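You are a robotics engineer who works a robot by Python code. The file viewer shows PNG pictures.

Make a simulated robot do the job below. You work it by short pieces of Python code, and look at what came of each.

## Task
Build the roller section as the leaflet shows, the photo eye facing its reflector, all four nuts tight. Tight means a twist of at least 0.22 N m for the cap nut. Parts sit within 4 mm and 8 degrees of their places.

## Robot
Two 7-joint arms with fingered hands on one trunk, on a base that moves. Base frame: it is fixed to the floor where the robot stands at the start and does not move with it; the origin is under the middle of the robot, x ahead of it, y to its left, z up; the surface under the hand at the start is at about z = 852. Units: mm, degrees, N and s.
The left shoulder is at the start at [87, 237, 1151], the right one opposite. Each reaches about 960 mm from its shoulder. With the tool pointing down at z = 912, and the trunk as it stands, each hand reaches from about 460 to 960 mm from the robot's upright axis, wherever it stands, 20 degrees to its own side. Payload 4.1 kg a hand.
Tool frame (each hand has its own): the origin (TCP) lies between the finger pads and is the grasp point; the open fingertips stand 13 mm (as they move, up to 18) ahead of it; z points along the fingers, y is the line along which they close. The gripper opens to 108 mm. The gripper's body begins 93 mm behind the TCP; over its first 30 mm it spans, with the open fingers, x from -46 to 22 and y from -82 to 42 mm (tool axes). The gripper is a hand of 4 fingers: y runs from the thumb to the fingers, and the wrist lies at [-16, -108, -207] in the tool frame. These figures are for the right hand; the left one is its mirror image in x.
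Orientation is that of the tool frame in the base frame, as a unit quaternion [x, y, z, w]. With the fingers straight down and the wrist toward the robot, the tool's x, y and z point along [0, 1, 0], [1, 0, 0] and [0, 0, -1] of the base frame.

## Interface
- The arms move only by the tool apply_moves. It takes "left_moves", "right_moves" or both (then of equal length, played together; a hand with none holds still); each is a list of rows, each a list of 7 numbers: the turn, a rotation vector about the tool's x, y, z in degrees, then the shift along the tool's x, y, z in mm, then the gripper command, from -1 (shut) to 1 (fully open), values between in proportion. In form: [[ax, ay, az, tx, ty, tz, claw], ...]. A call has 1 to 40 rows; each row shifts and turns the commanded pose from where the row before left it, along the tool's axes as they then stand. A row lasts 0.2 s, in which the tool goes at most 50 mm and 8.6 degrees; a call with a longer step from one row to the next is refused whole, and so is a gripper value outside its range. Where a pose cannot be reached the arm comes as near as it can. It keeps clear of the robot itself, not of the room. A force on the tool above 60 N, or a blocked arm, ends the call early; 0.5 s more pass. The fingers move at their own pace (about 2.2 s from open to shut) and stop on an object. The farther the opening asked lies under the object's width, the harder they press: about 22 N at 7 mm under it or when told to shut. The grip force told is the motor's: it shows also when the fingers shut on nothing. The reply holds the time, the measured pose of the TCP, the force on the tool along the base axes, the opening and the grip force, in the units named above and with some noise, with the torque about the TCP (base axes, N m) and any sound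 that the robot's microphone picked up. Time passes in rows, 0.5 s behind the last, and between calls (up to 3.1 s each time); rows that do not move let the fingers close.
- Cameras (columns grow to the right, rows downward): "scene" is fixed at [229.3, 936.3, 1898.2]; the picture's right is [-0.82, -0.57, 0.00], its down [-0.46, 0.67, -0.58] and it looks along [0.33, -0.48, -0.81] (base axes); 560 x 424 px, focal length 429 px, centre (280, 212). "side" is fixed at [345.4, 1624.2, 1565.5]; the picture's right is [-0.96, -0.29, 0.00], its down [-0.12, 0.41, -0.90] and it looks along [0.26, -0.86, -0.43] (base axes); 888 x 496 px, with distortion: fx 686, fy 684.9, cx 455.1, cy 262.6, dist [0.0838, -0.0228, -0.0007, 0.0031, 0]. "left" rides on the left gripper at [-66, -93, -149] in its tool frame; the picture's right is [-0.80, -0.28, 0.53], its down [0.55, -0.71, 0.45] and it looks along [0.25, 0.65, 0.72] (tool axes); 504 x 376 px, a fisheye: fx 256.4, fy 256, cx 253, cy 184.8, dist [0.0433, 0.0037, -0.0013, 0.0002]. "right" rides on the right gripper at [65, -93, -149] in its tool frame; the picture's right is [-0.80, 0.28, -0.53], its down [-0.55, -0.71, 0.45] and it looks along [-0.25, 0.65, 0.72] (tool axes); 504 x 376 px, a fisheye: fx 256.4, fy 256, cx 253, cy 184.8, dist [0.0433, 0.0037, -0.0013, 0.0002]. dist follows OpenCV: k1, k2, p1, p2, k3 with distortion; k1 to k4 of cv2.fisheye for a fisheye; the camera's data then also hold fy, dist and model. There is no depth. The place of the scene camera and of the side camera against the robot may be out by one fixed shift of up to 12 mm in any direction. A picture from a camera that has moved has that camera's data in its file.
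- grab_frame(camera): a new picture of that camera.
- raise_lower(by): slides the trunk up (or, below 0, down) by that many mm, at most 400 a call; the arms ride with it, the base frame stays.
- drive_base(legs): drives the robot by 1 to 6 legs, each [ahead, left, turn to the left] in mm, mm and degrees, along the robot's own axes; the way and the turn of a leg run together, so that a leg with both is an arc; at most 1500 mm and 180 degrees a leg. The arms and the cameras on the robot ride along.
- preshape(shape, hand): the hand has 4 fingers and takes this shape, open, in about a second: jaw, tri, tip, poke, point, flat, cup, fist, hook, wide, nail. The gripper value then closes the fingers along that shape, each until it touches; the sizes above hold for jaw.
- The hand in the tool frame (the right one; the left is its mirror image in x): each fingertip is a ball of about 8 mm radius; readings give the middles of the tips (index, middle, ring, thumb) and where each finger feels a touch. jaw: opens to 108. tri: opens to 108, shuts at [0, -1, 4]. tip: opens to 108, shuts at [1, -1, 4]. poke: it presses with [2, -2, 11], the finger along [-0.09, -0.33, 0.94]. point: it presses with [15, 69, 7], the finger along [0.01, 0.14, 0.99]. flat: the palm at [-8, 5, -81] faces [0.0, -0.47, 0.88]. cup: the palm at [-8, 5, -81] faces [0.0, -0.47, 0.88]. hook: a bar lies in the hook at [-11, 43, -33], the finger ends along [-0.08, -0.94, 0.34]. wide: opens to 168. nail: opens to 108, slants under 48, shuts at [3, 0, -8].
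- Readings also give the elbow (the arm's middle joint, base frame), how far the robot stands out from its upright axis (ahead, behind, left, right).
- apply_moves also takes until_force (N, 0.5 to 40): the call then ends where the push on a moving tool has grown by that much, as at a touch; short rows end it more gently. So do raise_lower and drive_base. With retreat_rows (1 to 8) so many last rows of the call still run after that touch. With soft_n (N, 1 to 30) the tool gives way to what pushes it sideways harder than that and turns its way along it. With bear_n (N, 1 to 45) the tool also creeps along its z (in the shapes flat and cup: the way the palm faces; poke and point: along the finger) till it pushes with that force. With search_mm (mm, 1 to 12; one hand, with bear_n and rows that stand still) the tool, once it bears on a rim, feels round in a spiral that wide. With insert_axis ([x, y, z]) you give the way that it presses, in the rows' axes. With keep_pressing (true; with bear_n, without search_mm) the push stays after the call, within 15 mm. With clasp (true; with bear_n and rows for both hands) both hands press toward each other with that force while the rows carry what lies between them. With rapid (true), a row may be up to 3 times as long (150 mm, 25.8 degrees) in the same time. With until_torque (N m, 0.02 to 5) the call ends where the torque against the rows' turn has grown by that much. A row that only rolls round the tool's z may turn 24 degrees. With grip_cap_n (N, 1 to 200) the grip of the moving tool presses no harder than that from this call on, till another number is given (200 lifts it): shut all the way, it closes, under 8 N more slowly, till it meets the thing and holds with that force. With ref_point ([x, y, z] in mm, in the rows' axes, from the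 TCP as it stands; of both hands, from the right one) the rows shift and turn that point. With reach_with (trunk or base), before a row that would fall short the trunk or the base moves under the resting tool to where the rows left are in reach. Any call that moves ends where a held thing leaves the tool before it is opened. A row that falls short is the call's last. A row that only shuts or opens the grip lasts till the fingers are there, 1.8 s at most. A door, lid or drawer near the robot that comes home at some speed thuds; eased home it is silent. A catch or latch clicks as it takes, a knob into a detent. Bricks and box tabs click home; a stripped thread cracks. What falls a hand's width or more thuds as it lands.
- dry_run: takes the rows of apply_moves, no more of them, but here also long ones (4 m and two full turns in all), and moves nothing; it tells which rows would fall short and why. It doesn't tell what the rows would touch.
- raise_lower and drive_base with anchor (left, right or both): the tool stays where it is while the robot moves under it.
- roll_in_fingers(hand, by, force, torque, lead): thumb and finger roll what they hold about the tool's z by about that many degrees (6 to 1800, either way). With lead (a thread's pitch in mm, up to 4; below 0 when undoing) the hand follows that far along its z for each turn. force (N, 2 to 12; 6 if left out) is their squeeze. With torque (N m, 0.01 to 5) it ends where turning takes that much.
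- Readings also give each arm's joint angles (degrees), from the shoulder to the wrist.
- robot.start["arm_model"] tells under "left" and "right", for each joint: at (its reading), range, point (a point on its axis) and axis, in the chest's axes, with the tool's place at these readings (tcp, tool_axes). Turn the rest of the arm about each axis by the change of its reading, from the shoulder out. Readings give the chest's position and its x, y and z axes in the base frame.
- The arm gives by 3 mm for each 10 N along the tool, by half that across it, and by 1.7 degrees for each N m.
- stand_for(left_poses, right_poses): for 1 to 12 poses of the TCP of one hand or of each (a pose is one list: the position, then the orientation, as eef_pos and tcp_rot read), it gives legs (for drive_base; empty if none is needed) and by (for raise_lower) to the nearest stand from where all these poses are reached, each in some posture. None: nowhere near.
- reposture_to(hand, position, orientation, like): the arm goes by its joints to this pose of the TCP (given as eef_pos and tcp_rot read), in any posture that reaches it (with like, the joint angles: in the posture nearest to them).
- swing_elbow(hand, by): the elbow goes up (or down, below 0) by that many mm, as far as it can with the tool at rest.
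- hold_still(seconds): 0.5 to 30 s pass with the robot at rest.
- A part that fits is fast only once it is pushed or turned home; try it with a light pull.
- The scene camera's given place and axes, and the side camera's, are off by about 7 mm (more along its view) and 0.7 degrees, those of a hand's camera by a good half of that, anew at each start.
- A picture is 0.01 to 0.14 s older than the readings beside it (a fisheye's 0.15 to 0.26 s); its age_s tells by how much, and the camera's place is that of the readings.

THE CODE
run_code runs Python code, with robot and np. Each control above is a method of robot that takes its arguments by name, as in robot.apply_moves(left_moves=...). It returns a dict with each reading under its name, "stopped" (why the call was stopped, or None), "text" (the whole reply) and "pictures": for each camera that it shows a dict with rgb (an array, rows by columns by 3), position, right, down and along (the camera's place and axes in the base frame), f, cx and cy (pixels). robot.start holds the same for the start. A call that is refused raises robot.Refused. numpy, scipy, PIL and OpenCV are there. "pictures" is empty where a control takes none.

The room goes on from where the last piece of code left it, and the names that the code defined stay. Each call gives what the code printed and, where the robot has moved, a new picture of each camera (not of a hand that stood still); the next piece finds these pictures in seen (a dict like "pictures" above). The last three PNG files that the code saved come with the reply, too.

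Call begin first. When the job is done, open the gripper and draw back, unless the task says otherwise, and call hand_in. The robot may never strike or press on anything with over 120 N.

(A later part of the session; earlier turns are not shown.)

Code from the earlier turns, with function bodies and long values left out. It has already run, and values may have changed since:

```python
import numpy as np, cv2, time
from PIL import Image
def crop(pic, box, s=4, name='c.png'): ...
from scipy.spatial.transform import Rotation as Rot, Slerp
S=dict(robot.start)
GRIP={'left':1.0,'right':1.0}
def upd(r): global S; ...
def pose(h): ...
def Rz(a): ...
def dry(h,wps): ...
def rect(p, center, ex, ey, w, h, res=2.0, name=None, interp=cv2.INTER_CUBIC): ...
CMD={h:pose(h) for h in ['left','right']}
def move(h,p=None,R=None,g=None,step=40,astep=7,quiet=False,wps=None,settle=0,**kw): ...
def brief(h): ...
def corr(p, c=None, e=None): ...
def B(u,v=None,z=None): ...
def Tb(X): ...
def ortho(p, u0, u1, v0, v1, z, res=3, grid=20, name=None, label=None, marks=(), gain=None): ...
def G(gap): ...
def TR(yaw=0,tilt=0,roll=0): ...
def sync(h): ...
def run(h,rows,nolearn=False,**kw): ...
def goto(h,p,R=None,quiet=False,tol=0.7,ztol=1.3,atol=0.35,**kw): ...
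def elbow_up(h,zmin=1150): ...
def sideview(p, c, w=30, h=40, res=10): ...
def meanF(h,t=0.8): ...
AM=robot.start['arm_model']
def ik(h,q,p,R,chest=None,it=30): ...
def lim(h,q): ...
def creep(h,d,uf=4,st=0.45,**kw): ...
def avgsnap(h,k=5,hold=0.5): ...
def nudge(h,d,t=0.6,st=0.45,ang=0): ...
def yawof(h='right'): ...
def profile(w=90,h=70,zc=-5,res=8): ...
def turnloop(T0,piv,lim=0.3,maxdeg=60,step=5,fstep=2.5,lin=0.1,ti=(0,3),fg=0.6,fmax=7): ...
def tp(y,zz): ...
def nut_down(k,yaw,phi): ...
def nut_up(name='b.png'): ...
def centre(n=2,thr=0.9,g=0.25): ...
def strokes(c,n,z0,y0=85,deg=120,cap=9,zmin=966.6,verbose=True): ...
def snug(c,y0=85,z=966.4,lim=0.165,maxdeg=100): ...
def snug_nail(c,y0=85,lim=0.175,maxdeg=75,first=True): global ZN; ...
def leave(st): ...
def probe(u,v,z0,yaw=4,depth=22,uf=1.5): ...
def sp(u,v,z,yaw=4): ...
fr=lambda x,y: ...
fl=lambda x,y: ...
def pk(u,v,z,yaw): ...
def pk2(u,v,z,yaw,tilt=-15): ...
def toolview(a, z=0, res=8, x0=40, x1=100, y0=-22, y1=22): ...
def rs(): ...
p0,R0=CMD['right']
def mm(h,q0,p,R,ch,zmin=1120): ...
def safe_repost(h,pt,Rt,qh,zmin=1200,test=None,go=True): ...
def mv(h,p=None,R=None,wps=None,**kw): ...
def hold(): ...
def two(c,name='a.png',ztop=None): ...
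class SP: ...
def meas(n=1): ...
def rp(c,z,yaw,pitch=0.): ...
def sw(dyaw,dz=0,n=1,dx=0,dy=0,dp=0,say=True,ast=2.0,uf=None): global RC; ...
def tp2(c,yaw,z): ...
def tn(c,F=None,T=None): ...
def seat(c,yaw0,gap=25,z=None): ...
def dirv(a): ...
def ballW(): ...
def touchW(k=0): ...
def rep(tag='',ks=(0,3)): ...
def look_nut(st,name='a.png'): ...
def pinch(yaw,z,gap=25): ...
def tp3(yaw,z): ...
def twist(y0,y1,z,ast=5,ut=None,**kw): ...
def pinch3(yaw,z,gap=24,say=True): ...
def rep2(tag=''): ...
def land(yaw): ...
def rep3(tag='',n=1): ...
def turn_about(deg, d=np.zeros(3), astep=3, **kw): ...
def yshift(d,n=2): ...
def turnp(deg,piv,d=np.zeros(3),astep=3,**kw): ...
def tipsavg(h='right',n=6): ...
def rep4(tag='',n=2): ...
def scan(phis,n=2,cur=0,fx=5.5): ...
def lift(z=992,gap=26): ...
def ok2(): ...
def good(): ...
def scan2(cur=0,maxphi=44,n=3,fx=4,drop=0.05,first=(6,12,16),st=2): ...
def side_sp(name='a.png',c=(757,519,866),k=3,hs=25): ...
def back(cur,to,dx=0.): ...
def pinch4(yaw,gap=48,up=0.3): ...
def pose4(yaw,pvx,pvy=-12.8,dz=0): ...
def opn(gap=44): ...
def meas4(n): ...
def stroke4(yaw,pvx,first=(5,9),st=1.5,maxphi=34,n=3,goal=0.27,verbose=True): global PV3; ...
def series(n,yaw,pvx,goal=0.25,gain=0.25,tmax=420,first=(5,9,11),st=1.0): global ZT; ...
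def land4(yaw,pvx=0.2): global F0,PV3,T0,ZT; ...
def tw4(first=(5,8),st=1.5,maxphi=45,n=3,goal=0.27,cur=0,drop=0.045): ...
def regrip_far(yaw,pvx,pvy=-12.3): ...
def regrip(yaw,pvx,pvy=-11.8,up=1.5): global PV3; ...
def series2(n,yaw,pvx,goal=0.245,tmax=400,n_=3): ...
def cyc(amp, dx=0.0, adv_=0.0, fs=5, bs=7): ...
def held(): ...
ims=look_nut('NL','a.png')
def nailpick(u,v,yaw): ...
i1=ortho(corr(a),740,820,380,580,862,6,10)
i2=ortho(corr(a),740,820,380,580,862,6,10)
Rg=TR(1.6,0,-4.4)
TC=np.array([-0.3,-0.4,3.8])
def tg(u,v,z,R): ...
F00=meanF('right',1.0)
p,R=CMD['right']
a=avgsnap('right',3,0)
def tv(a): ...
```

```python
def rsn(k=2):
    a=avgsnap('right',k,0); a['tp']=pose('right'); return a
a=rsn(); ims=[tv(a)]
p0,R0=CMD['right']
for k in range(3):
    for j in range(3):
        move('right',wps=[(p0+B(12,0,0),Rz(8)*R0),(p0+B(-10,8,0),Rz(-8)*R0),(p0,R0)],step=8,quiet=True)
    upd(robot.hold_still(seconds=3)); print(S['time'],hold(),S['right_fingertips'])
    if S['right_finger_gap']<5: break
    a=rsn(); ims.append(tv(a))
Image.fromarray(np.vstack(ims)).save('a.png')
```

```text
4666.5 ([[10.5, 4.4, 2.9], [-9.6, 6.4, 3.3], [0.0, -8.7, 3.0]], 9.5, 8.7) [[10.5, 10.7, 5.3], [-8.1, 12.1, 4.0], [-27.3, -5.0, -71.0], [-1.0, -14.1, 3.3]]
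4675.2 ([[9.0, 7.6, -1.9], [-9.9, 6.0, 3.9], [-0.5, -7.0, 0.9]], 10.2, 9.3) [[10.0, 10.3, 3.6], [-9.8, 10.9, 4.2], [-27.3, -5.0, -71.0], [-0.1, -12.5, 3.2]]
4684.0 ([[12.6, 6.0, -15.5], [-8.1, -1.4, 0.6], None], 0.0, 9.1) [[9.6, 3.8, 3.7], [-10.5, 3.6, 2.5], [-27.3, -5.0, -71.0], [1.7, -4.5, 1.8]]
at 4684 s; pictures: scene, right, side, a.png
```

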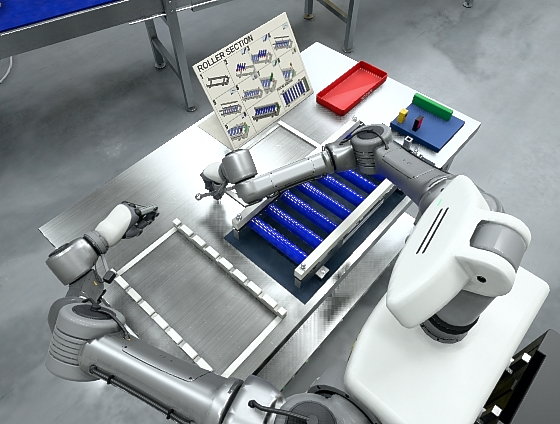

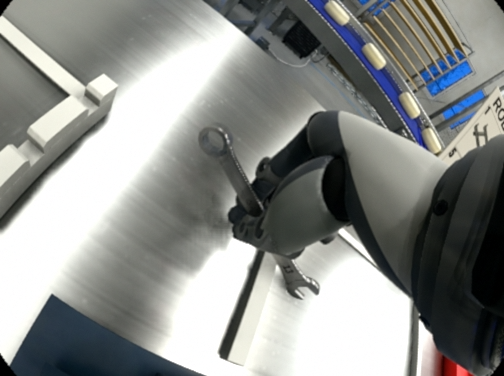

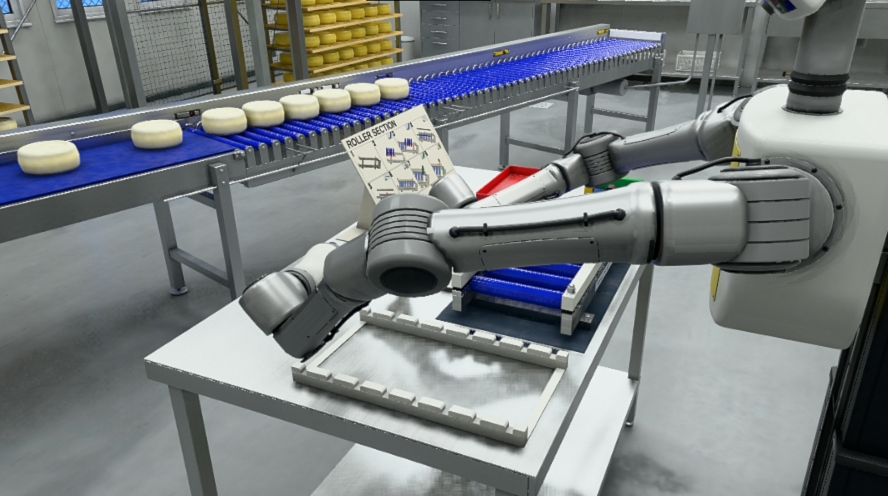

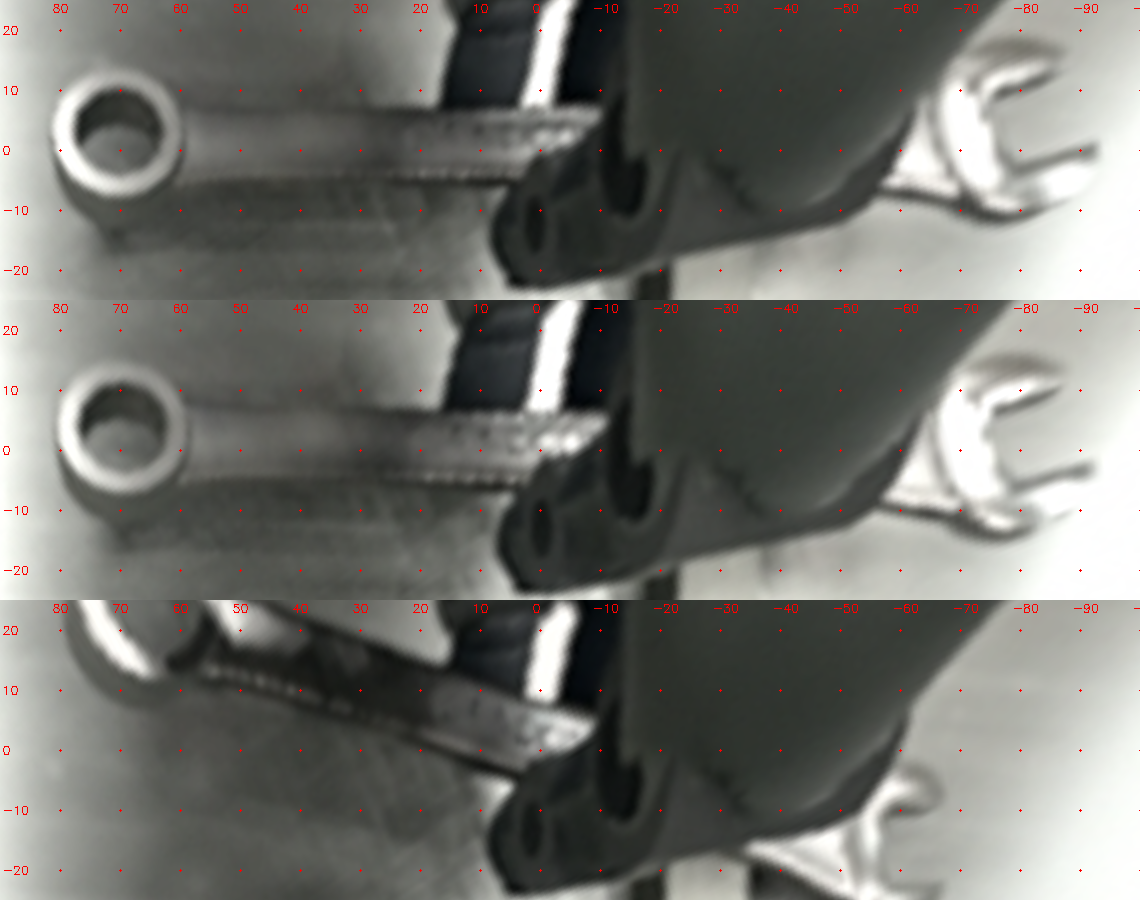

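```python
b=avgsnap('left',2,0)
r=creep('right',[0,0,-14],uf=2.0,st=1.0); print(hold())
a=rsn(); 
for g in (8,14,20,26): run('right',[[0,0,0,0,0,0,G(g)]]*2); print(g,hold())
sync('right')
a2=rsn(); Image.fromarray(np.vstack([tv(a),tv(a2)])).save('a.png')
```

```text
creep [780.88 481.87 863.8 ] stopped in row 14 (right hand): the force on the tool changed by as much as was asked; the commanded pose now lies on the row's line, as far along as the tool got [0.3, -0.1, 1.0]
([[12.6, 6.0, -15.5], [-8.1, -1.4, 0.6], None], 0.0, 9.6)
8 ([[12.6, 6.0, -15.5], [-8.1, -1.4, 0.6], None], 9.2, 0.0)
14 ([[15.5, 16.1, 13.3], None, None], 15.0, 0.0)
20 ([[13.5, 19.8, 13.0], None, None], 21.6, 0.0)
26 ([[13.3, 21.5, 13.2], None, None], 26.9, 0.0)
at 4692 s; pictures: scene, right, side, a.png
```

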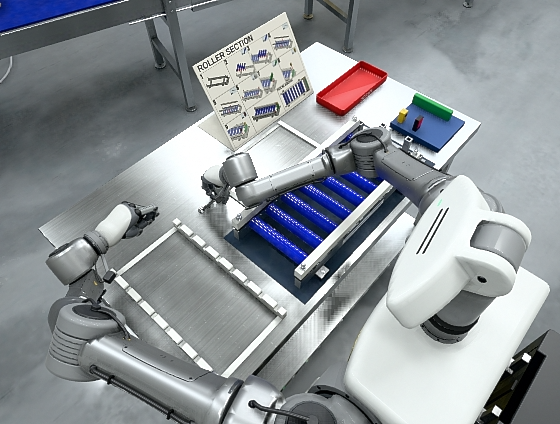

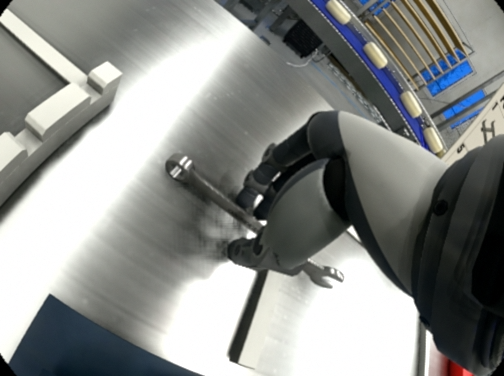

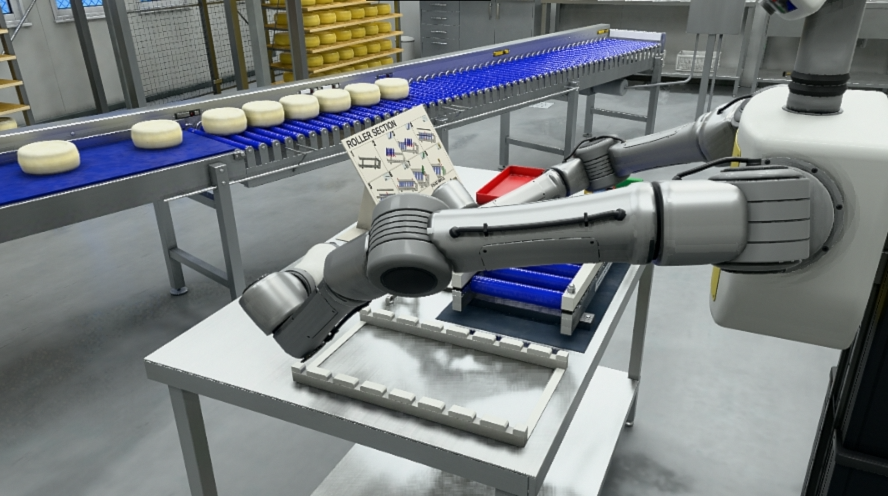

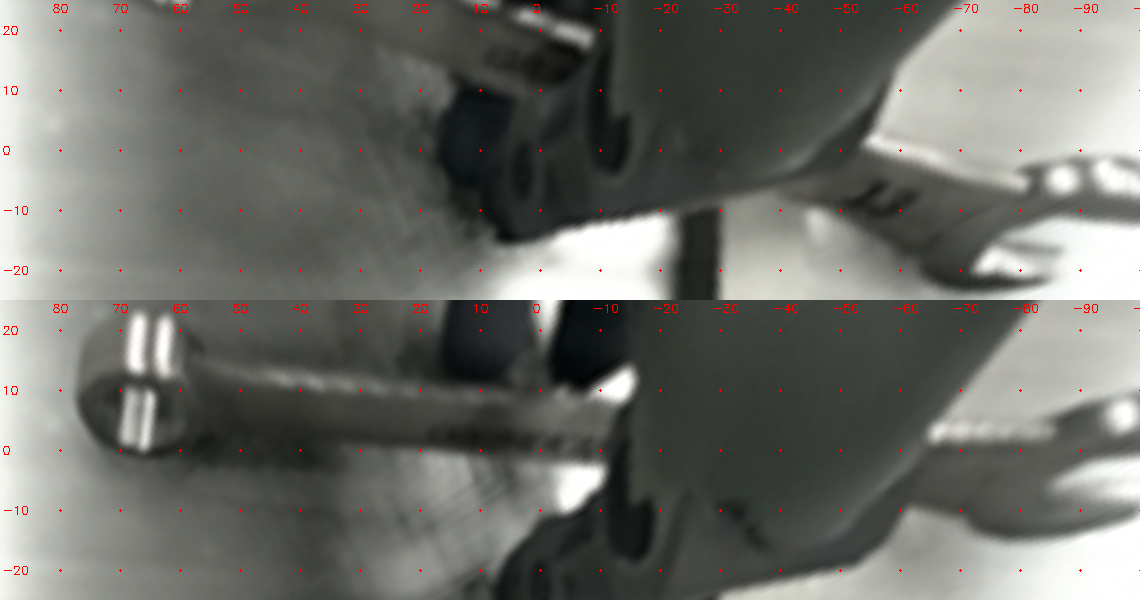

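```python
p,R=CMD['right']; move('right',p+[0,0,36],R,step=4,quiet=True)
upd(robot.preshape(shape='tip',hand='right')); GRIP['right']=1
run('right',[[0,0,0,0,0,0,G(26)]]*2,grip_cap_n=200)
mv('right',B(812,500,900),TR(0,0),quiet=True)
a1=avgsnap('right',4); 
mv('right',B(812,540,900),TR(50,0),quiet=True)
a2=avgsnap('right',4)
b=avgsnap('left',4,0)
print(Tb(corr(a1)['position']),Tb(corr(a2)['position']),Tb(corr(b)['position']))
i1=ortho(corr(a1),750,820,380,580,861.3,6,10); i2=ortho(corr(a2),750,820,380,580,861.3,6,10); i3=ortho(corr(b),750,820,380,580,861.3,6,10)
Image.fromarray(np.vstack([i1,i2,i3])).save('a.png')
```

```text
[ 709.07  561.82 1054.7 ] [ 696.7   501.64 1052.95] [ 698.89  852.46 1013.29]
at 4701 s; pictures: scene, right, side, a.png
```

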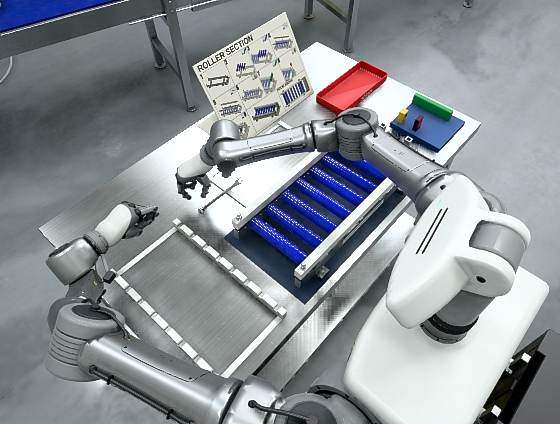

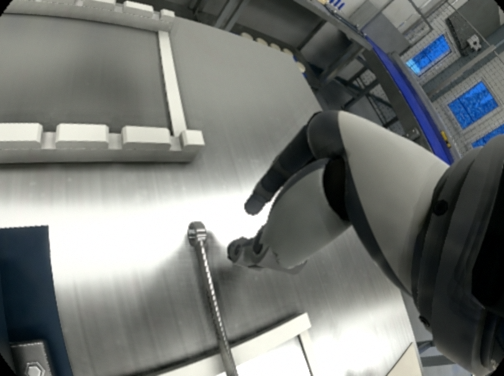

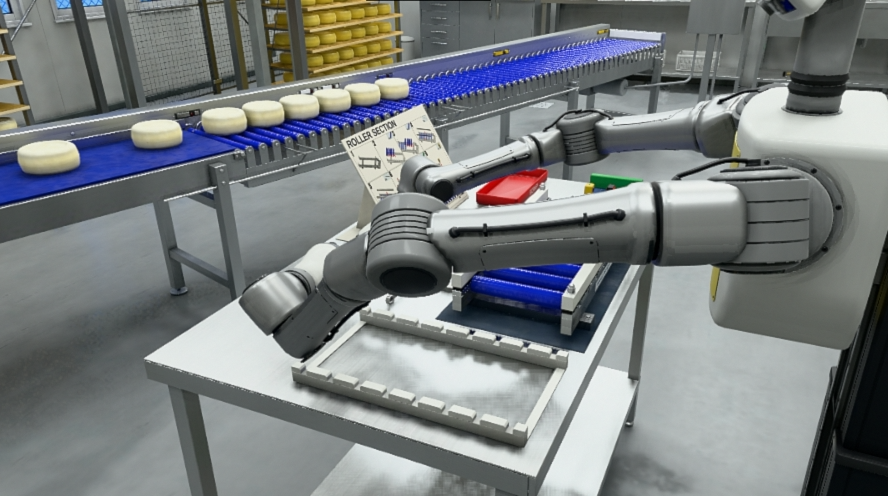

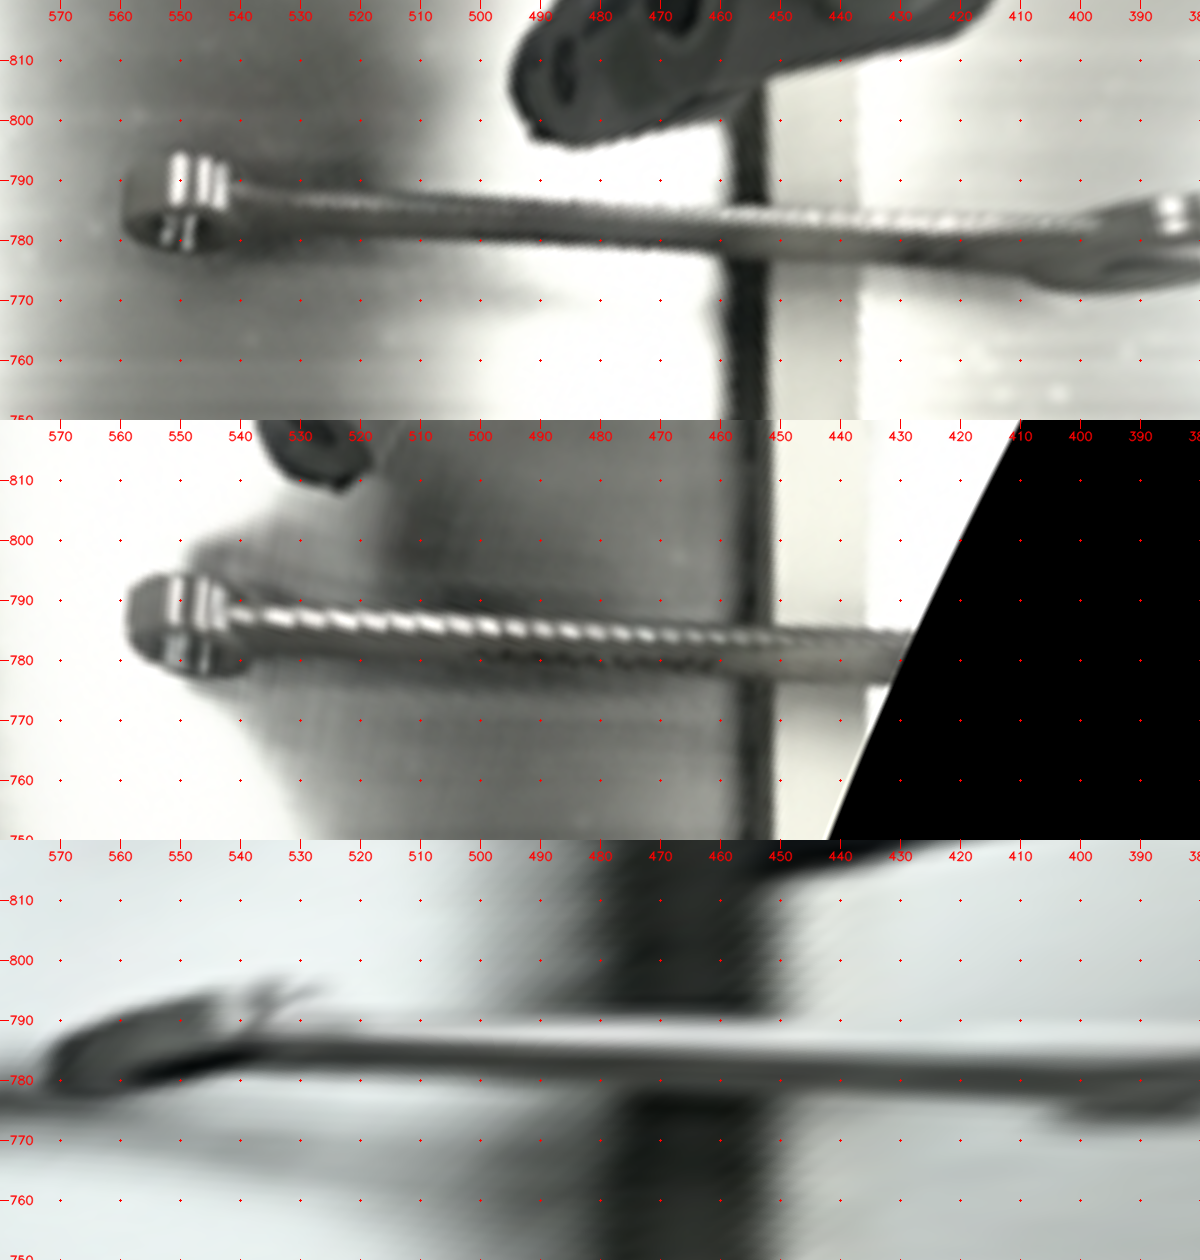

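```python
Rg=TR(-3,0); TC=np.array([0.7,-0.8,3.7])
mv('right',*tg(786,549,895,Rg),step=10,quiet=True)
mv('right',*tg(786,549,868,Rg),step=5,quiet=True)
goto('right',*tg(786,549,866,Rg),tol=0.6)
F00=meanF('right',1.0)
r=creep('right',[0,0,-8],uf=2.0,st=0.6); print(S['right_touch'])
nudge('right',(0,0,0.9),t=0.5)
a0=rsn()
r=run('right',[[0,0,0,0,0,0,-1.]]*3,grip_cap_n=5); upd(robot.hold_still(seconds=1)); print(brief('right'),hold(),S['right_fingertips'])
a=rsn(4); b=avgsnap('left',4,0)
Image.fromarray(np.hstack([toolview(a0,3.7,12,-25,25,-25,25),toolview(a,3.7,12,-25,25,-25,25),sideview(corr(b),B(786,549,868),50,25,12)])).save('a.png')
```

```text
goto right True T [786.56 548.03 870.7 ] err [ 0.23  0.2  -1.  ] [0.09 0.07 0.01] elb [ 479.  221. 1110.] gap 25.1 tries 5
 creep [786.36 548.81 863.  ] stopped in row 14 (right hand): the force on the tool changed by as much as was asked; the commanded pose now lies on the row's line, as far along as the tool got [-0.2, -0.5, -0.4]
[None, None, None, [3.3, -24.7, 12.8]]
 nudge (0, 0, 0.9) [786.2 550.  864.3] F [ 0.09 -0.03  0.1 ] [0.0, 0.03, 0.02]
right t=4718.2 pos=[852.8 439.7 864.2] eul=[ -0.07  -0.09 -10.71] F=[0.3, -0.7, -1.2] T=[-0.03, -0.04, 0.01] gap=0.0 gf=5.4 elb=[ 481.  225. 1106.] stop=None ([[2.6, 2.9, 0.0], None, [0.4, -4.3, -1.4]], 0.0, 5.4) [[1.4, 5.8, 4.5], [-10.1, -2.8, -62.2], [-27.4, -5.8, -69.7], [0.2, -9.0, 3.0]]
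at 4718 s; pictures: scene, right, side, a.png
```

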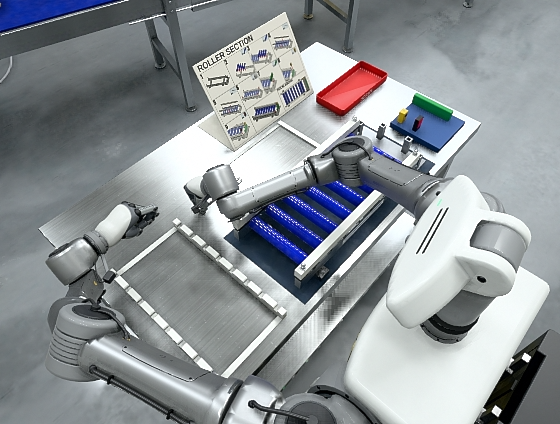

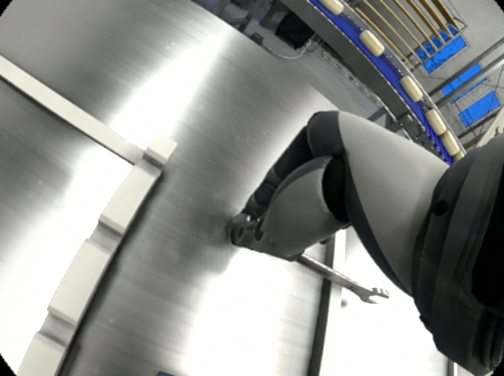

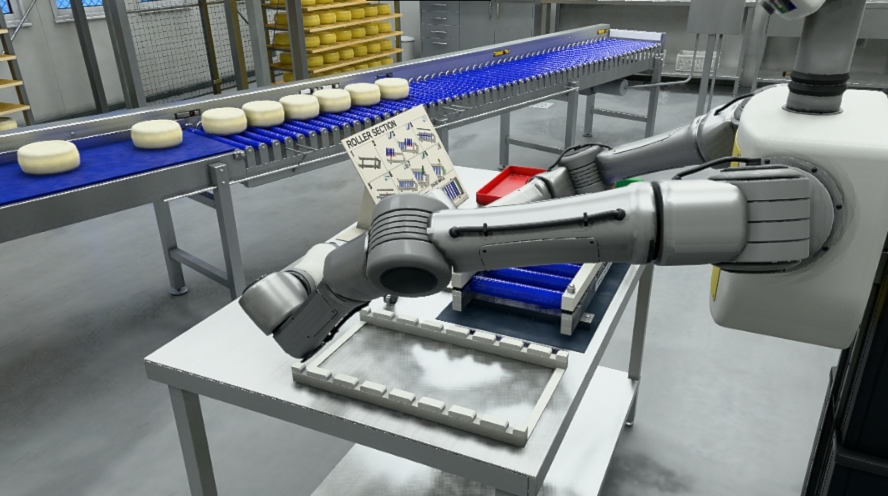

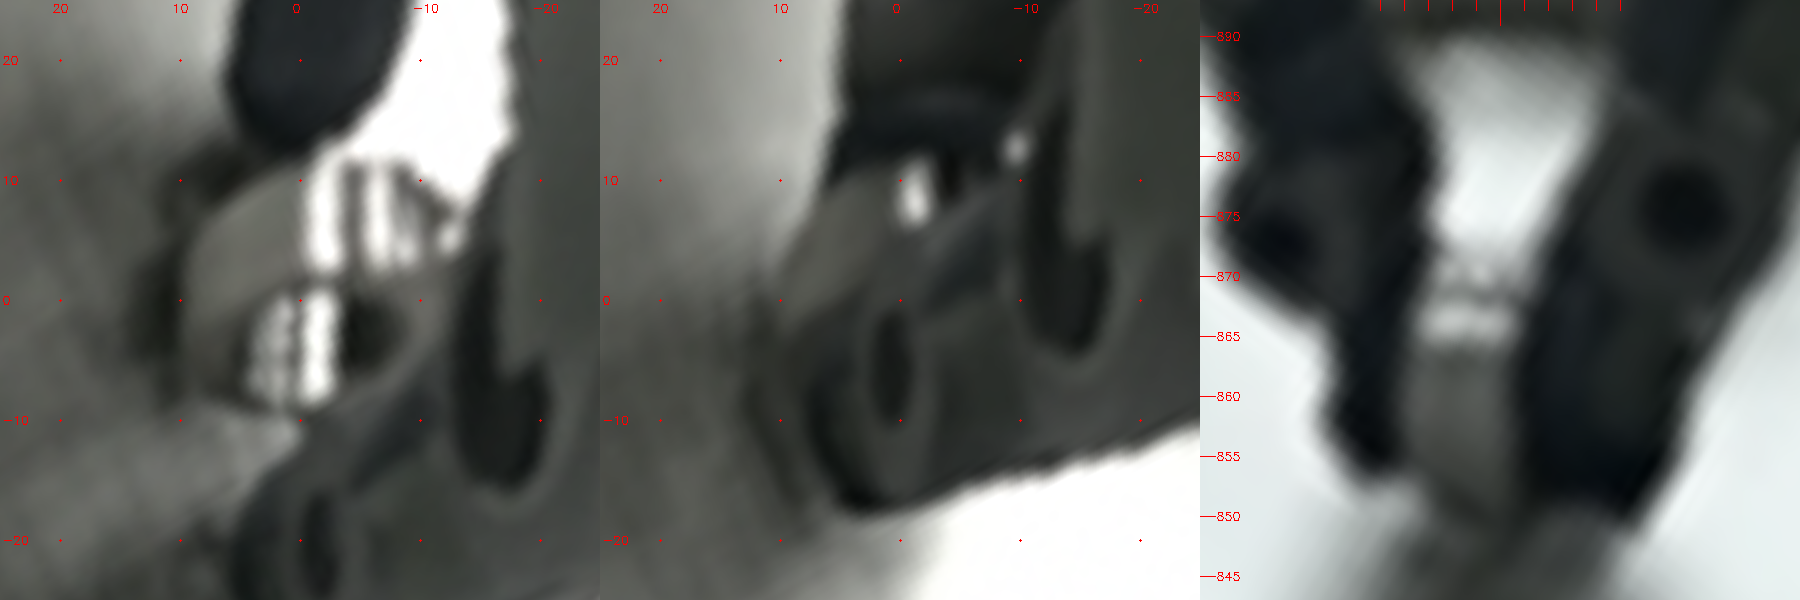

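```python
p,R=CMD['right']; move('right',p+[0,0,3],R,step=1.5,quiet=True)
r=run('right',[[0,0,0,0,0,0,-1.]]*3,grip_cap_n=14); print(brief('right'),hold(),S['right_fingertips'])
p,R=CMD['right']; move('right',p+B(0,-2,22),R,step=4,quiet=True)
print(meanF('right',1.0)-F00,hold(),S['right_fingertips'])
upd(robot.hold_still(seconds=8)); print(hold(),S['right_fingertips'])
a=rsn(4); b=avgsnap('left',4,0)
Image.fromarray(np.hstack([toolview(a,3.7,12,-25,25,-25,25),sideview(corr(b),B(786,547,890),50,25,12)])).save('a.png')
```

```text
right t=4719.9 pos=[852.2 438.6 867.5] eul=[ -0.07  -0.09 -10.71] F=[1.0, 0.3, -1.0] T=[-0.03, 0.01, -0.04] gap=0.0 gf=13.9 elb=[ 481.  222. 1107.] stop=None ([[3.1, 2.7, -0.4], None, [1.1, -5.4, -1.6]], 0.0, 13.9) [[1.7, 5.3, 4.1], [-8.2, -3.3, -62.7], [-27.2, -4.7, -71.4], [1.3, -8.0, 2.7]]
[ 0.03 -0.27 -0.39] ([[2.1, 3.5, 0.2], None, [0.5, -4.7, -1.3]], 0.0, 6.6) [[1.2, 6.2, 5.2], [-8.2, -3.3, -62.7], [-27.2, -4.7, -71.4], [0.6, -9.0, 2.8]]
([[1.3, 3.0, -0.2], None, [0.7, -5.3, -0.3]], 0.0, 6.6) [[1.2, 6.2, 5.2], [-8.2, -3.3, -62.7], [-27.2, -4.7, -71.4], [0.7, -9.6, 3.7]]
at 4730 s; pictures: scene, right, side, a.png
```

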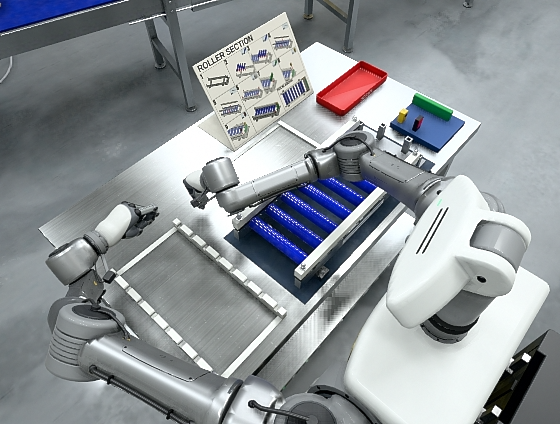

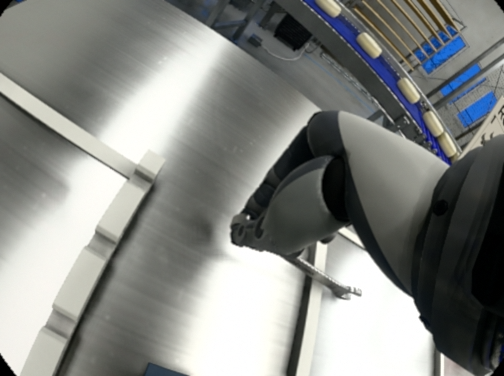

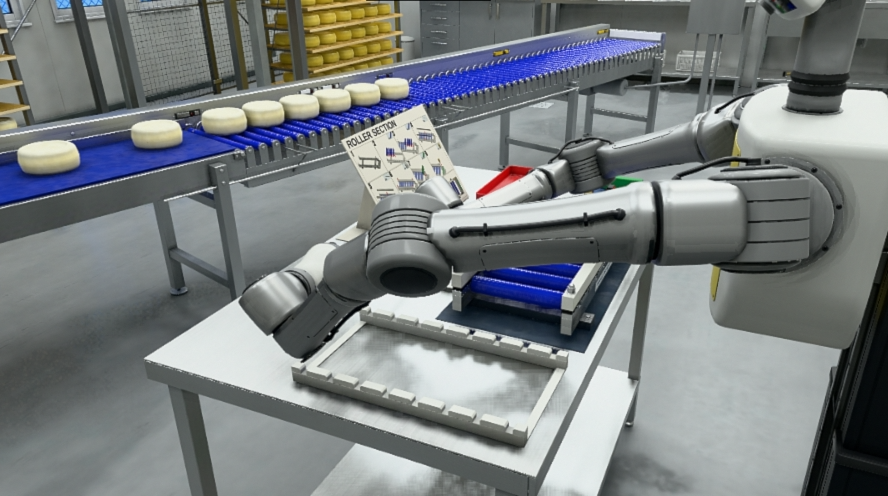

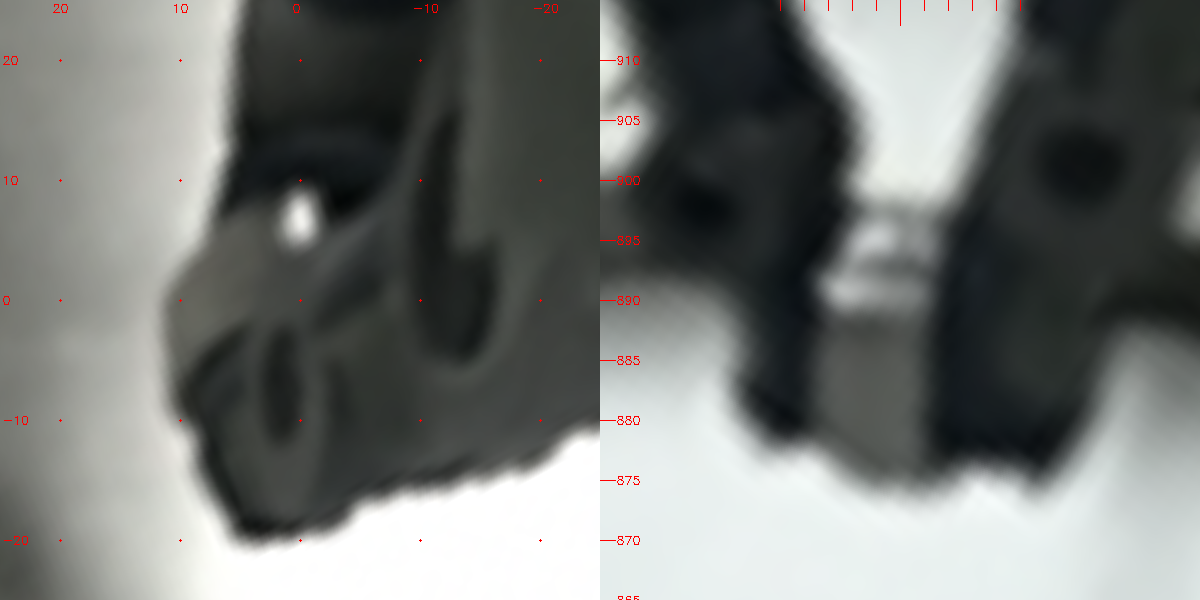

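```python
hd=np.array([778.3,400.])
wps=[]
for th in np.linspace(12,90,20):
    Lr=148+11*np.sin(np.radians(th))**2; d=Lr*np.cos(np.radians(th))
    wps.append(tg(hd[0]+d*0.052,hd[1]+d,863.5-10*np.sin(np.radians(th))**2+Lr*np.sin(np.radians(th)),Rg))
print(dry('right',wps[::3]))
r=move('right',wps=wps,until_force=4); print(hold())
if not r['stopped']:
    p,R=CMD['right']; move('right',p+[0,0,10],R,step=3,quiet=True)
    print(meanF('right',1.0)-F00,hold(),S['right_fingertips'])
```

```text
every row is in reach
right fingertips at the last pose, as now bent (base frame): [[834.0, 303.0, 1011.0], [823.0, 294.0, 1079.0], [818.0, 277.0, 1086.0], [819.0, 305.0, 1012.0]]
right t=4739.4 pos=[ 826.4  290.7 1014.9] eul=[  0.15   0.18 -10.71] F=[0.4, 0.1, -0.7] T=[0.09, 0.04, -0.03] gap=0.0 gf=13.8 elb=[ 424.  109. 1196.] stop=None 
([[1.4, 2.7, 0.2], None, [0.5, -4.8, -1.2]], 0.0, 13.8)
[-0.18  0.1  -0.54] ([[1.9, 3.0, 0.7], None, [0.9, -5.5, -0.8]], 0.0, 13.4) [[2.1, 4.7, 4.1], [-8.2, -3.3, -62.7], [-27.2, -4.7, -71.4], [1.3, -8.3, 3.3]]
at 4742 s; pictures: scene, right, side
```

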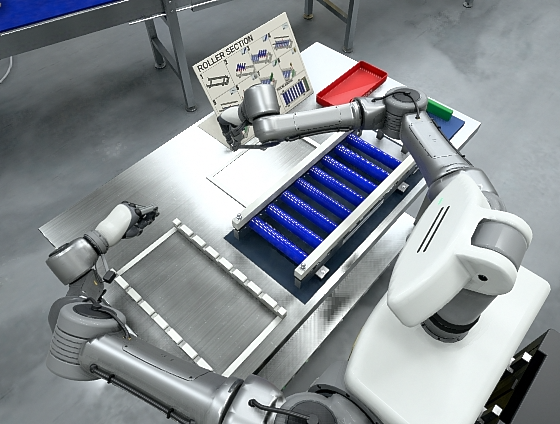

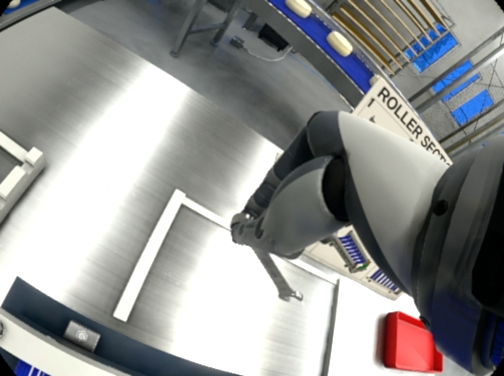

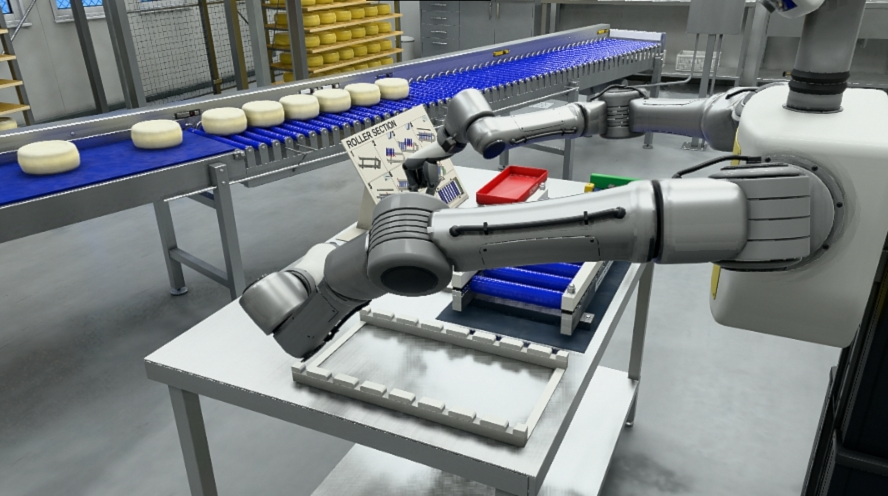

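```python
def xzview(a,y=-1,res=4,x0=-170,x1=60,z0=-20,z1=185):
    p,R=a['tp']; c_=p+R.apply([(x0+x1)/2,y,(z0+z1)/2])
    im=rect(corr(a),c_,R.apply([-1,0,0]),R.apply([0,0,1]),x1-x0,z1-z0,res).copy()
    for x in range(int(np.ceil(x0/20)*20),x1,20):
        for z in range(int(np.ceil(z0/20)*20),z1,20): cv2.circle(im,(int((x1-x)*res),int((z-z0)*res)),1,(255,0,0),-1)
        cv2.putText(im,str(x),(int((x1-x)*res)-8,12),0,0.4,(255,0,0),1)
    for z in range(int(np.ceil(z0/20)*20),z1,20): cv2.putText(im,str(z),(2,int((z-z0)*res)+4),0,0.4,(255,0,0),1)
    return im
a=rsn(3); i1=xzview(a)
p,R=CMD['right']; move('right',p+B(0,110,0),R,step=10,quiet=True)
upd(robot.hold_still(seconds=8)); print(hold())
a=rsn(3); i2=xzview(a)
Image.fromarray(np.hstack([i1,i2])).save('a.png')
```

```text
([[0.7, 3.4, 0.7], None, [1.1, -5.7, -0.9]], 0.0, 14.2)
at 4753 s; pictures: scene, right, side, a.png
```

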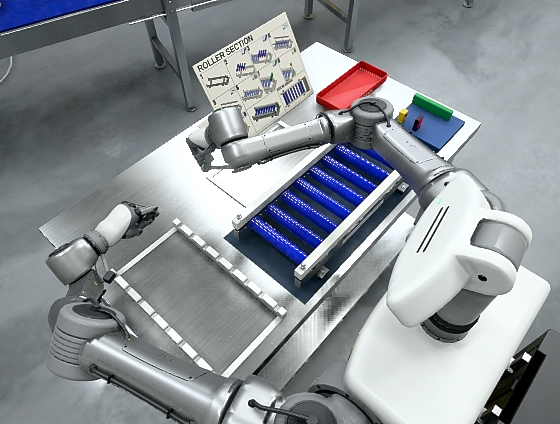

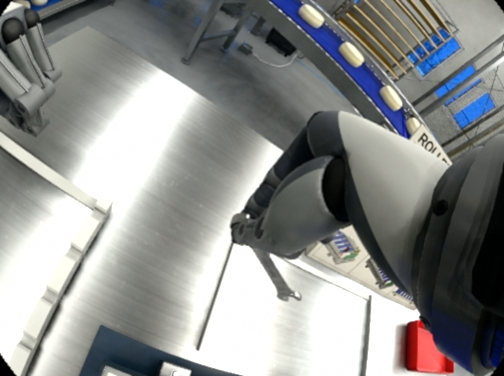

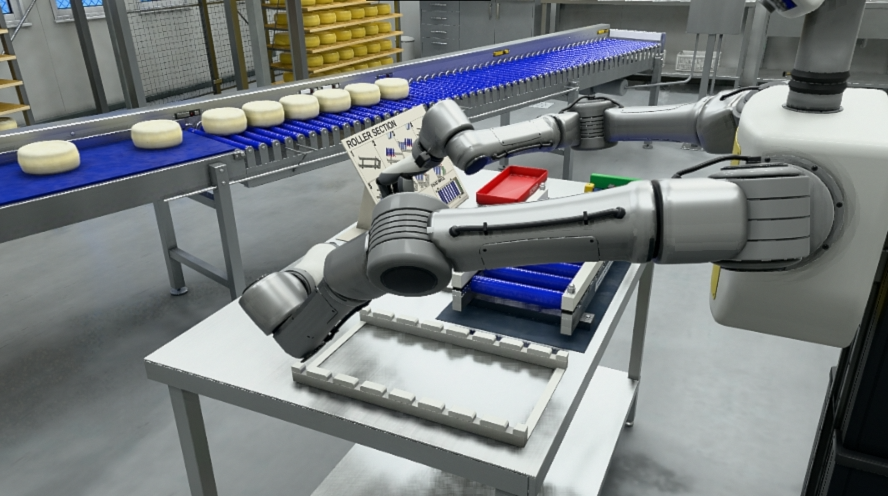

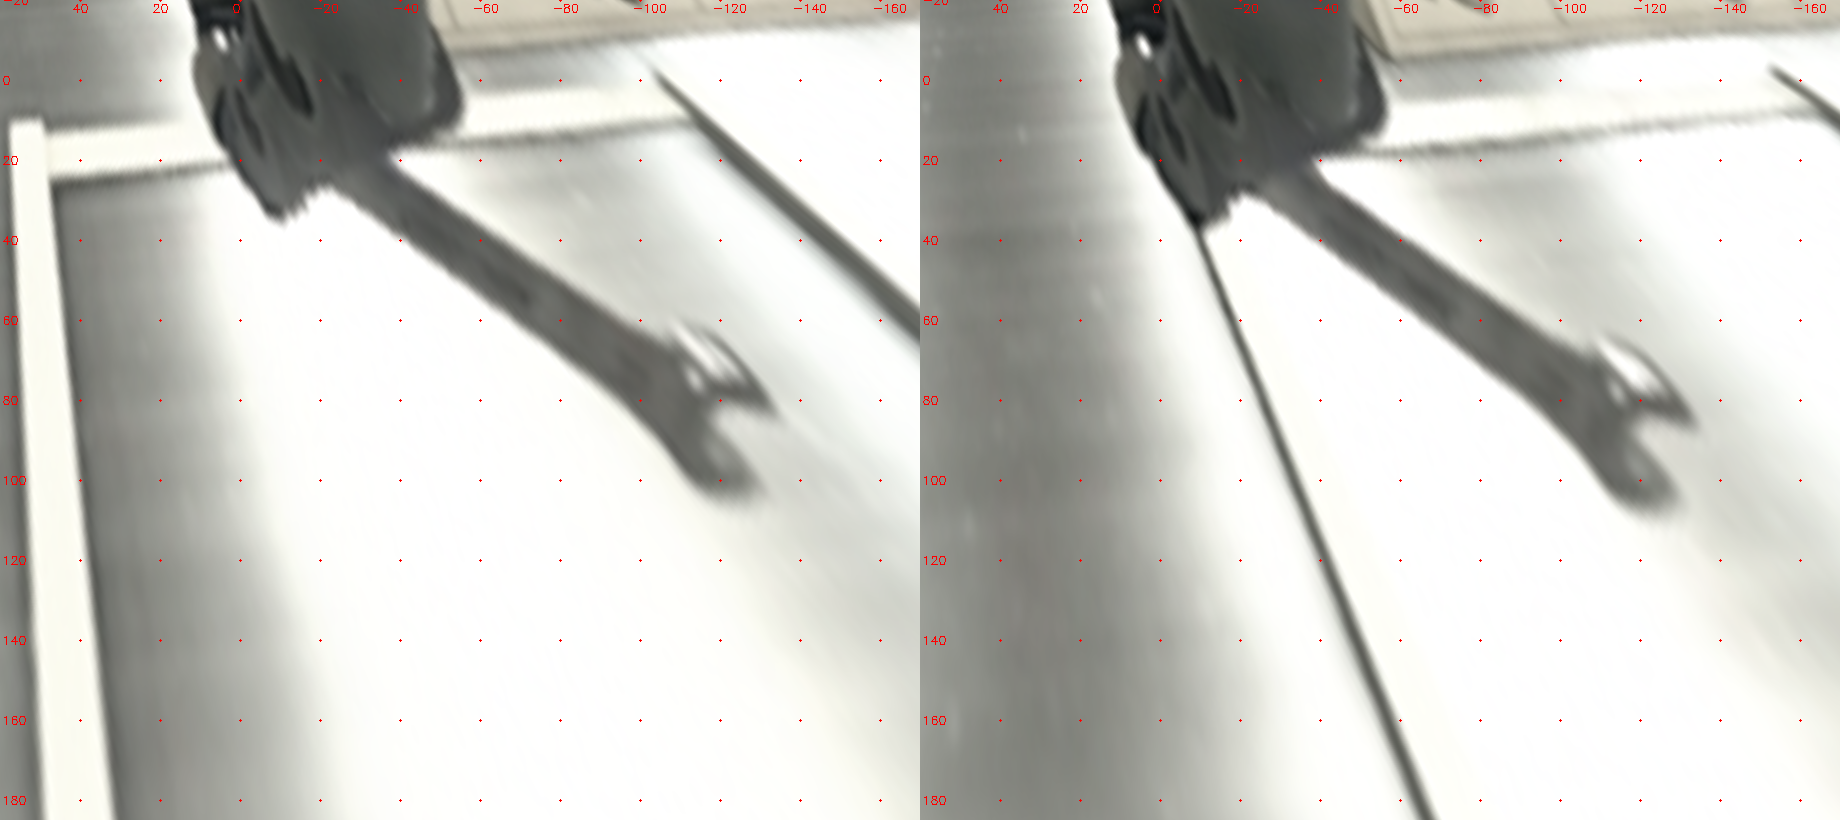

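```python
RING=np.array([1.0,-1.6,3.3]); GAM=39.; DROOP=0.; ROLL=0.
def spaxes():
    # spanner axes (g, n, j) in the tool frame
    return Rot.from_euler('y',-GAM,degrees=True)*Rot.from_euler('x',DROOP,degrees=True)*Rot.from_euler('z',ROLL,degrees=True)
def HEADT(): return RING+spaxes().apply([-148.5*np.sin(np.radians(15)),0,148.5*np.cos(np.radians(15))])
def KR(a,th):
    a_=np.radians(a); t=np.radians(th)
    j=B(np.cos(t)*np.cos(a_),np.cos(t)*np.sin(a_),-np.sin(t)); g=B(-np.sin(a_),np.cos(a_),0)
    return Rot.from_matrix(np.c_[g,np.cross(j,g),j])*spaxes().inv()
def kp(u,v,z,a,th): R=KR(a,th); return B(u,v,z)-R.apply(HEADT()),R
def kt(u,v,z,a,th): R=KR(a,th); return B(u,v,z),R
print(HEADT(),B(0,0,0))
W=[kt(760,520,1030,-3,90),kt(740,520,1025,5,70),kt(720,510,1020,15,50),kt(700,500,1030,25,33),kt(600,480,1090,45,33),kp(628.4,534.5,961,51.5,33),kp(628.4,534.5,961,25,33)]
q=np.array(S['right_joint angles'])
for w in W:
    q,e,pts=ik('right',q,*w); print(Tb(w[0]).round(),q.round(),round(e,4),'elb',Tb(pts[3]).round(),'wr',Tb(pts[5]).round(),round(lim('right',q)))
print(dry('right',W)); print(AM['right']['range'])
```

```text
[-119.14   -1.6    90.59] [0. 0. 0.]
[ 760.  520. 1030.] [ 50.  50. -48. 104.  51. -49.  78.] 0.0 elb [ 385.  166. 1125.] wr [ 644.  383. 1181.] 40
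[ 740.  520. 1025.] [ 39.  51. -46. 108.  33. -32.  72.] 0.0 elb [ 340.  149. 1082.] wr [ 600.  364. 1130.] 36
[ 720.  510. 1020.] [ 31.  51. -45. 104.  26.  -5.  60.] 0.0001 elb [ 300.  137. 1056.] wr [ 583.  326. 1066.] 40
[ 700.  500. 1030.] [ 31.  53. -51.  97.  25.  24.  53.] 0.0 elb [ 296.  129. 1062.] wr [ 592.  292. 1021.] 47
[ 600.  480. 1090.] [ 39.  69. -64. 104.  21.  43.  66.] 0.0 elb [ 288.   76. 1161.] wr [ 570.  248. 1081.] 40
[ 525.  462. 1042.] [ 33.  72. -67. 106.  17.  52.  63.] 0.0 elb [ 254.   61. 1157.] wr [ 522.  228. 1033.] 38
[ 504.  516. 1042.] [  2.  58. -35. 134.  37.   8.  29.] 0.0 elb [ 134.   89. 1034.] wr [ 396.  308. 1033.] 10
every row is in reach
right fingertips at the last pose, as now bent (base frame): [[571.0, 448.0, 1045.0], [546.0, 387.0, 1063.0], [555.0, 370.0, 1058.0], [564.0, 445.0, 1034.0]]
[[-66.0, 170.0], [-23.0, 147.0], [-147.0, 147.0], [2.0, 144.0], [-164.0, 164.0], [-115.0, 115.0], [-172.0, 172.0]]
at 4753 s; pictures: scene, side
```

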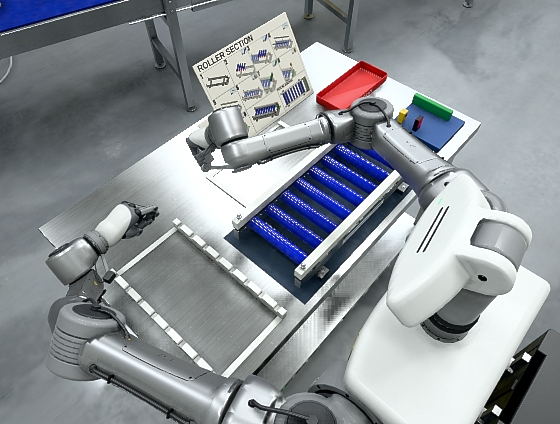

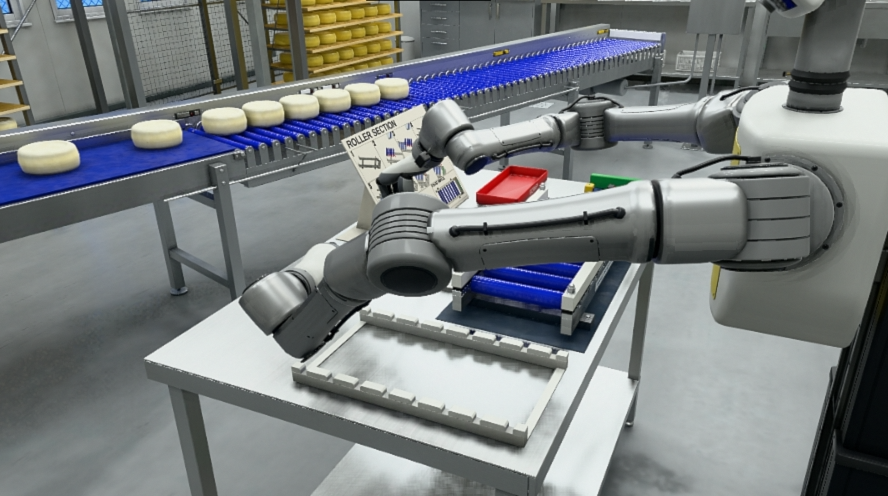

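```python
upd(robot.raise_lower(by=55)); sync('left'); sync('right'); print(hold())
W=[kt(760,520,1030,-3,90),kt(740,520,1025,5,70),kt(720,510,1025,15,50),kt(700,500,1040,25,33)]
ims=[]
for w in W:
    mv('right',*w,step=15,astep=4,quiet=True); elbow_up('right',1160)
    upd(robot.hold_still(seconds=1)); print(hold(),S['right_fingertips'][0],S['right_fingertips'][3],Tb(S['right_elbow']))
    a=rsn(2); ims.append(crop(a,280,280,60,4) if False else cv2.resize(np.asarray(a['rgb'])[210:330,210:330],(480,480),interpolation=cv2.INTER_CUBIC))
    t=S['right_fingertips']
    if t[0][1]-t[3][1]>18: break
Image.fromarray(np.hstack(ims)).save('a.png')
```

```text
([[2.2, 2.4, 0.2], None, [1.7, -4.8, -0.3]], 0.0, 13.9)
elbow 1153.5 -> [394.0, 108.3, 1179.4] 
([[1.1, 2.6, 0.1], None, [1.1, -4.9, -0.1]], 0.0, 13.9) [2.1, 4.7, 4.1] [1.3, -8.3, 3.3] [ 375.94  160.11 1179.4 ]
elbow 1122.8 -> [364.7, 87.6, 1176.3] 
([[2.4, 3.1, -1.2], None, [0.0, -4.9, -1.3]], 0.0, 13.9) [2.1, 4.7, 4.1] [1.4, -7.4, 2.8] [ 349.67  135.67 1176.3 ]
elbow 1080.7 -> [305.8, 114.6, 1082.3] right hand out of reach, approached as far as the arm can: row 1
([[1.3, 4.5, -2.3], None, [1.2, -4.7, -1.0]], 0.0, 13.4) [2.1, 4.7, 4.1] [1.4, -7.4, 2.8] [ 287.69  154.54 1082.3 ]
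elbow 1052.2 -> [340.8, 72.2, 1177.7] 
([[1.6, 3.9, -1.4], None, [0.7, -4.9, 0.2]], 0.0, 14.3) [2.1, 4.7, 4.1] [1.4, -7.4, 2.8] [ 326.74  117.94 1176.6 ]
at 4770 s; pictures: scene, right, left, side, a.png
```

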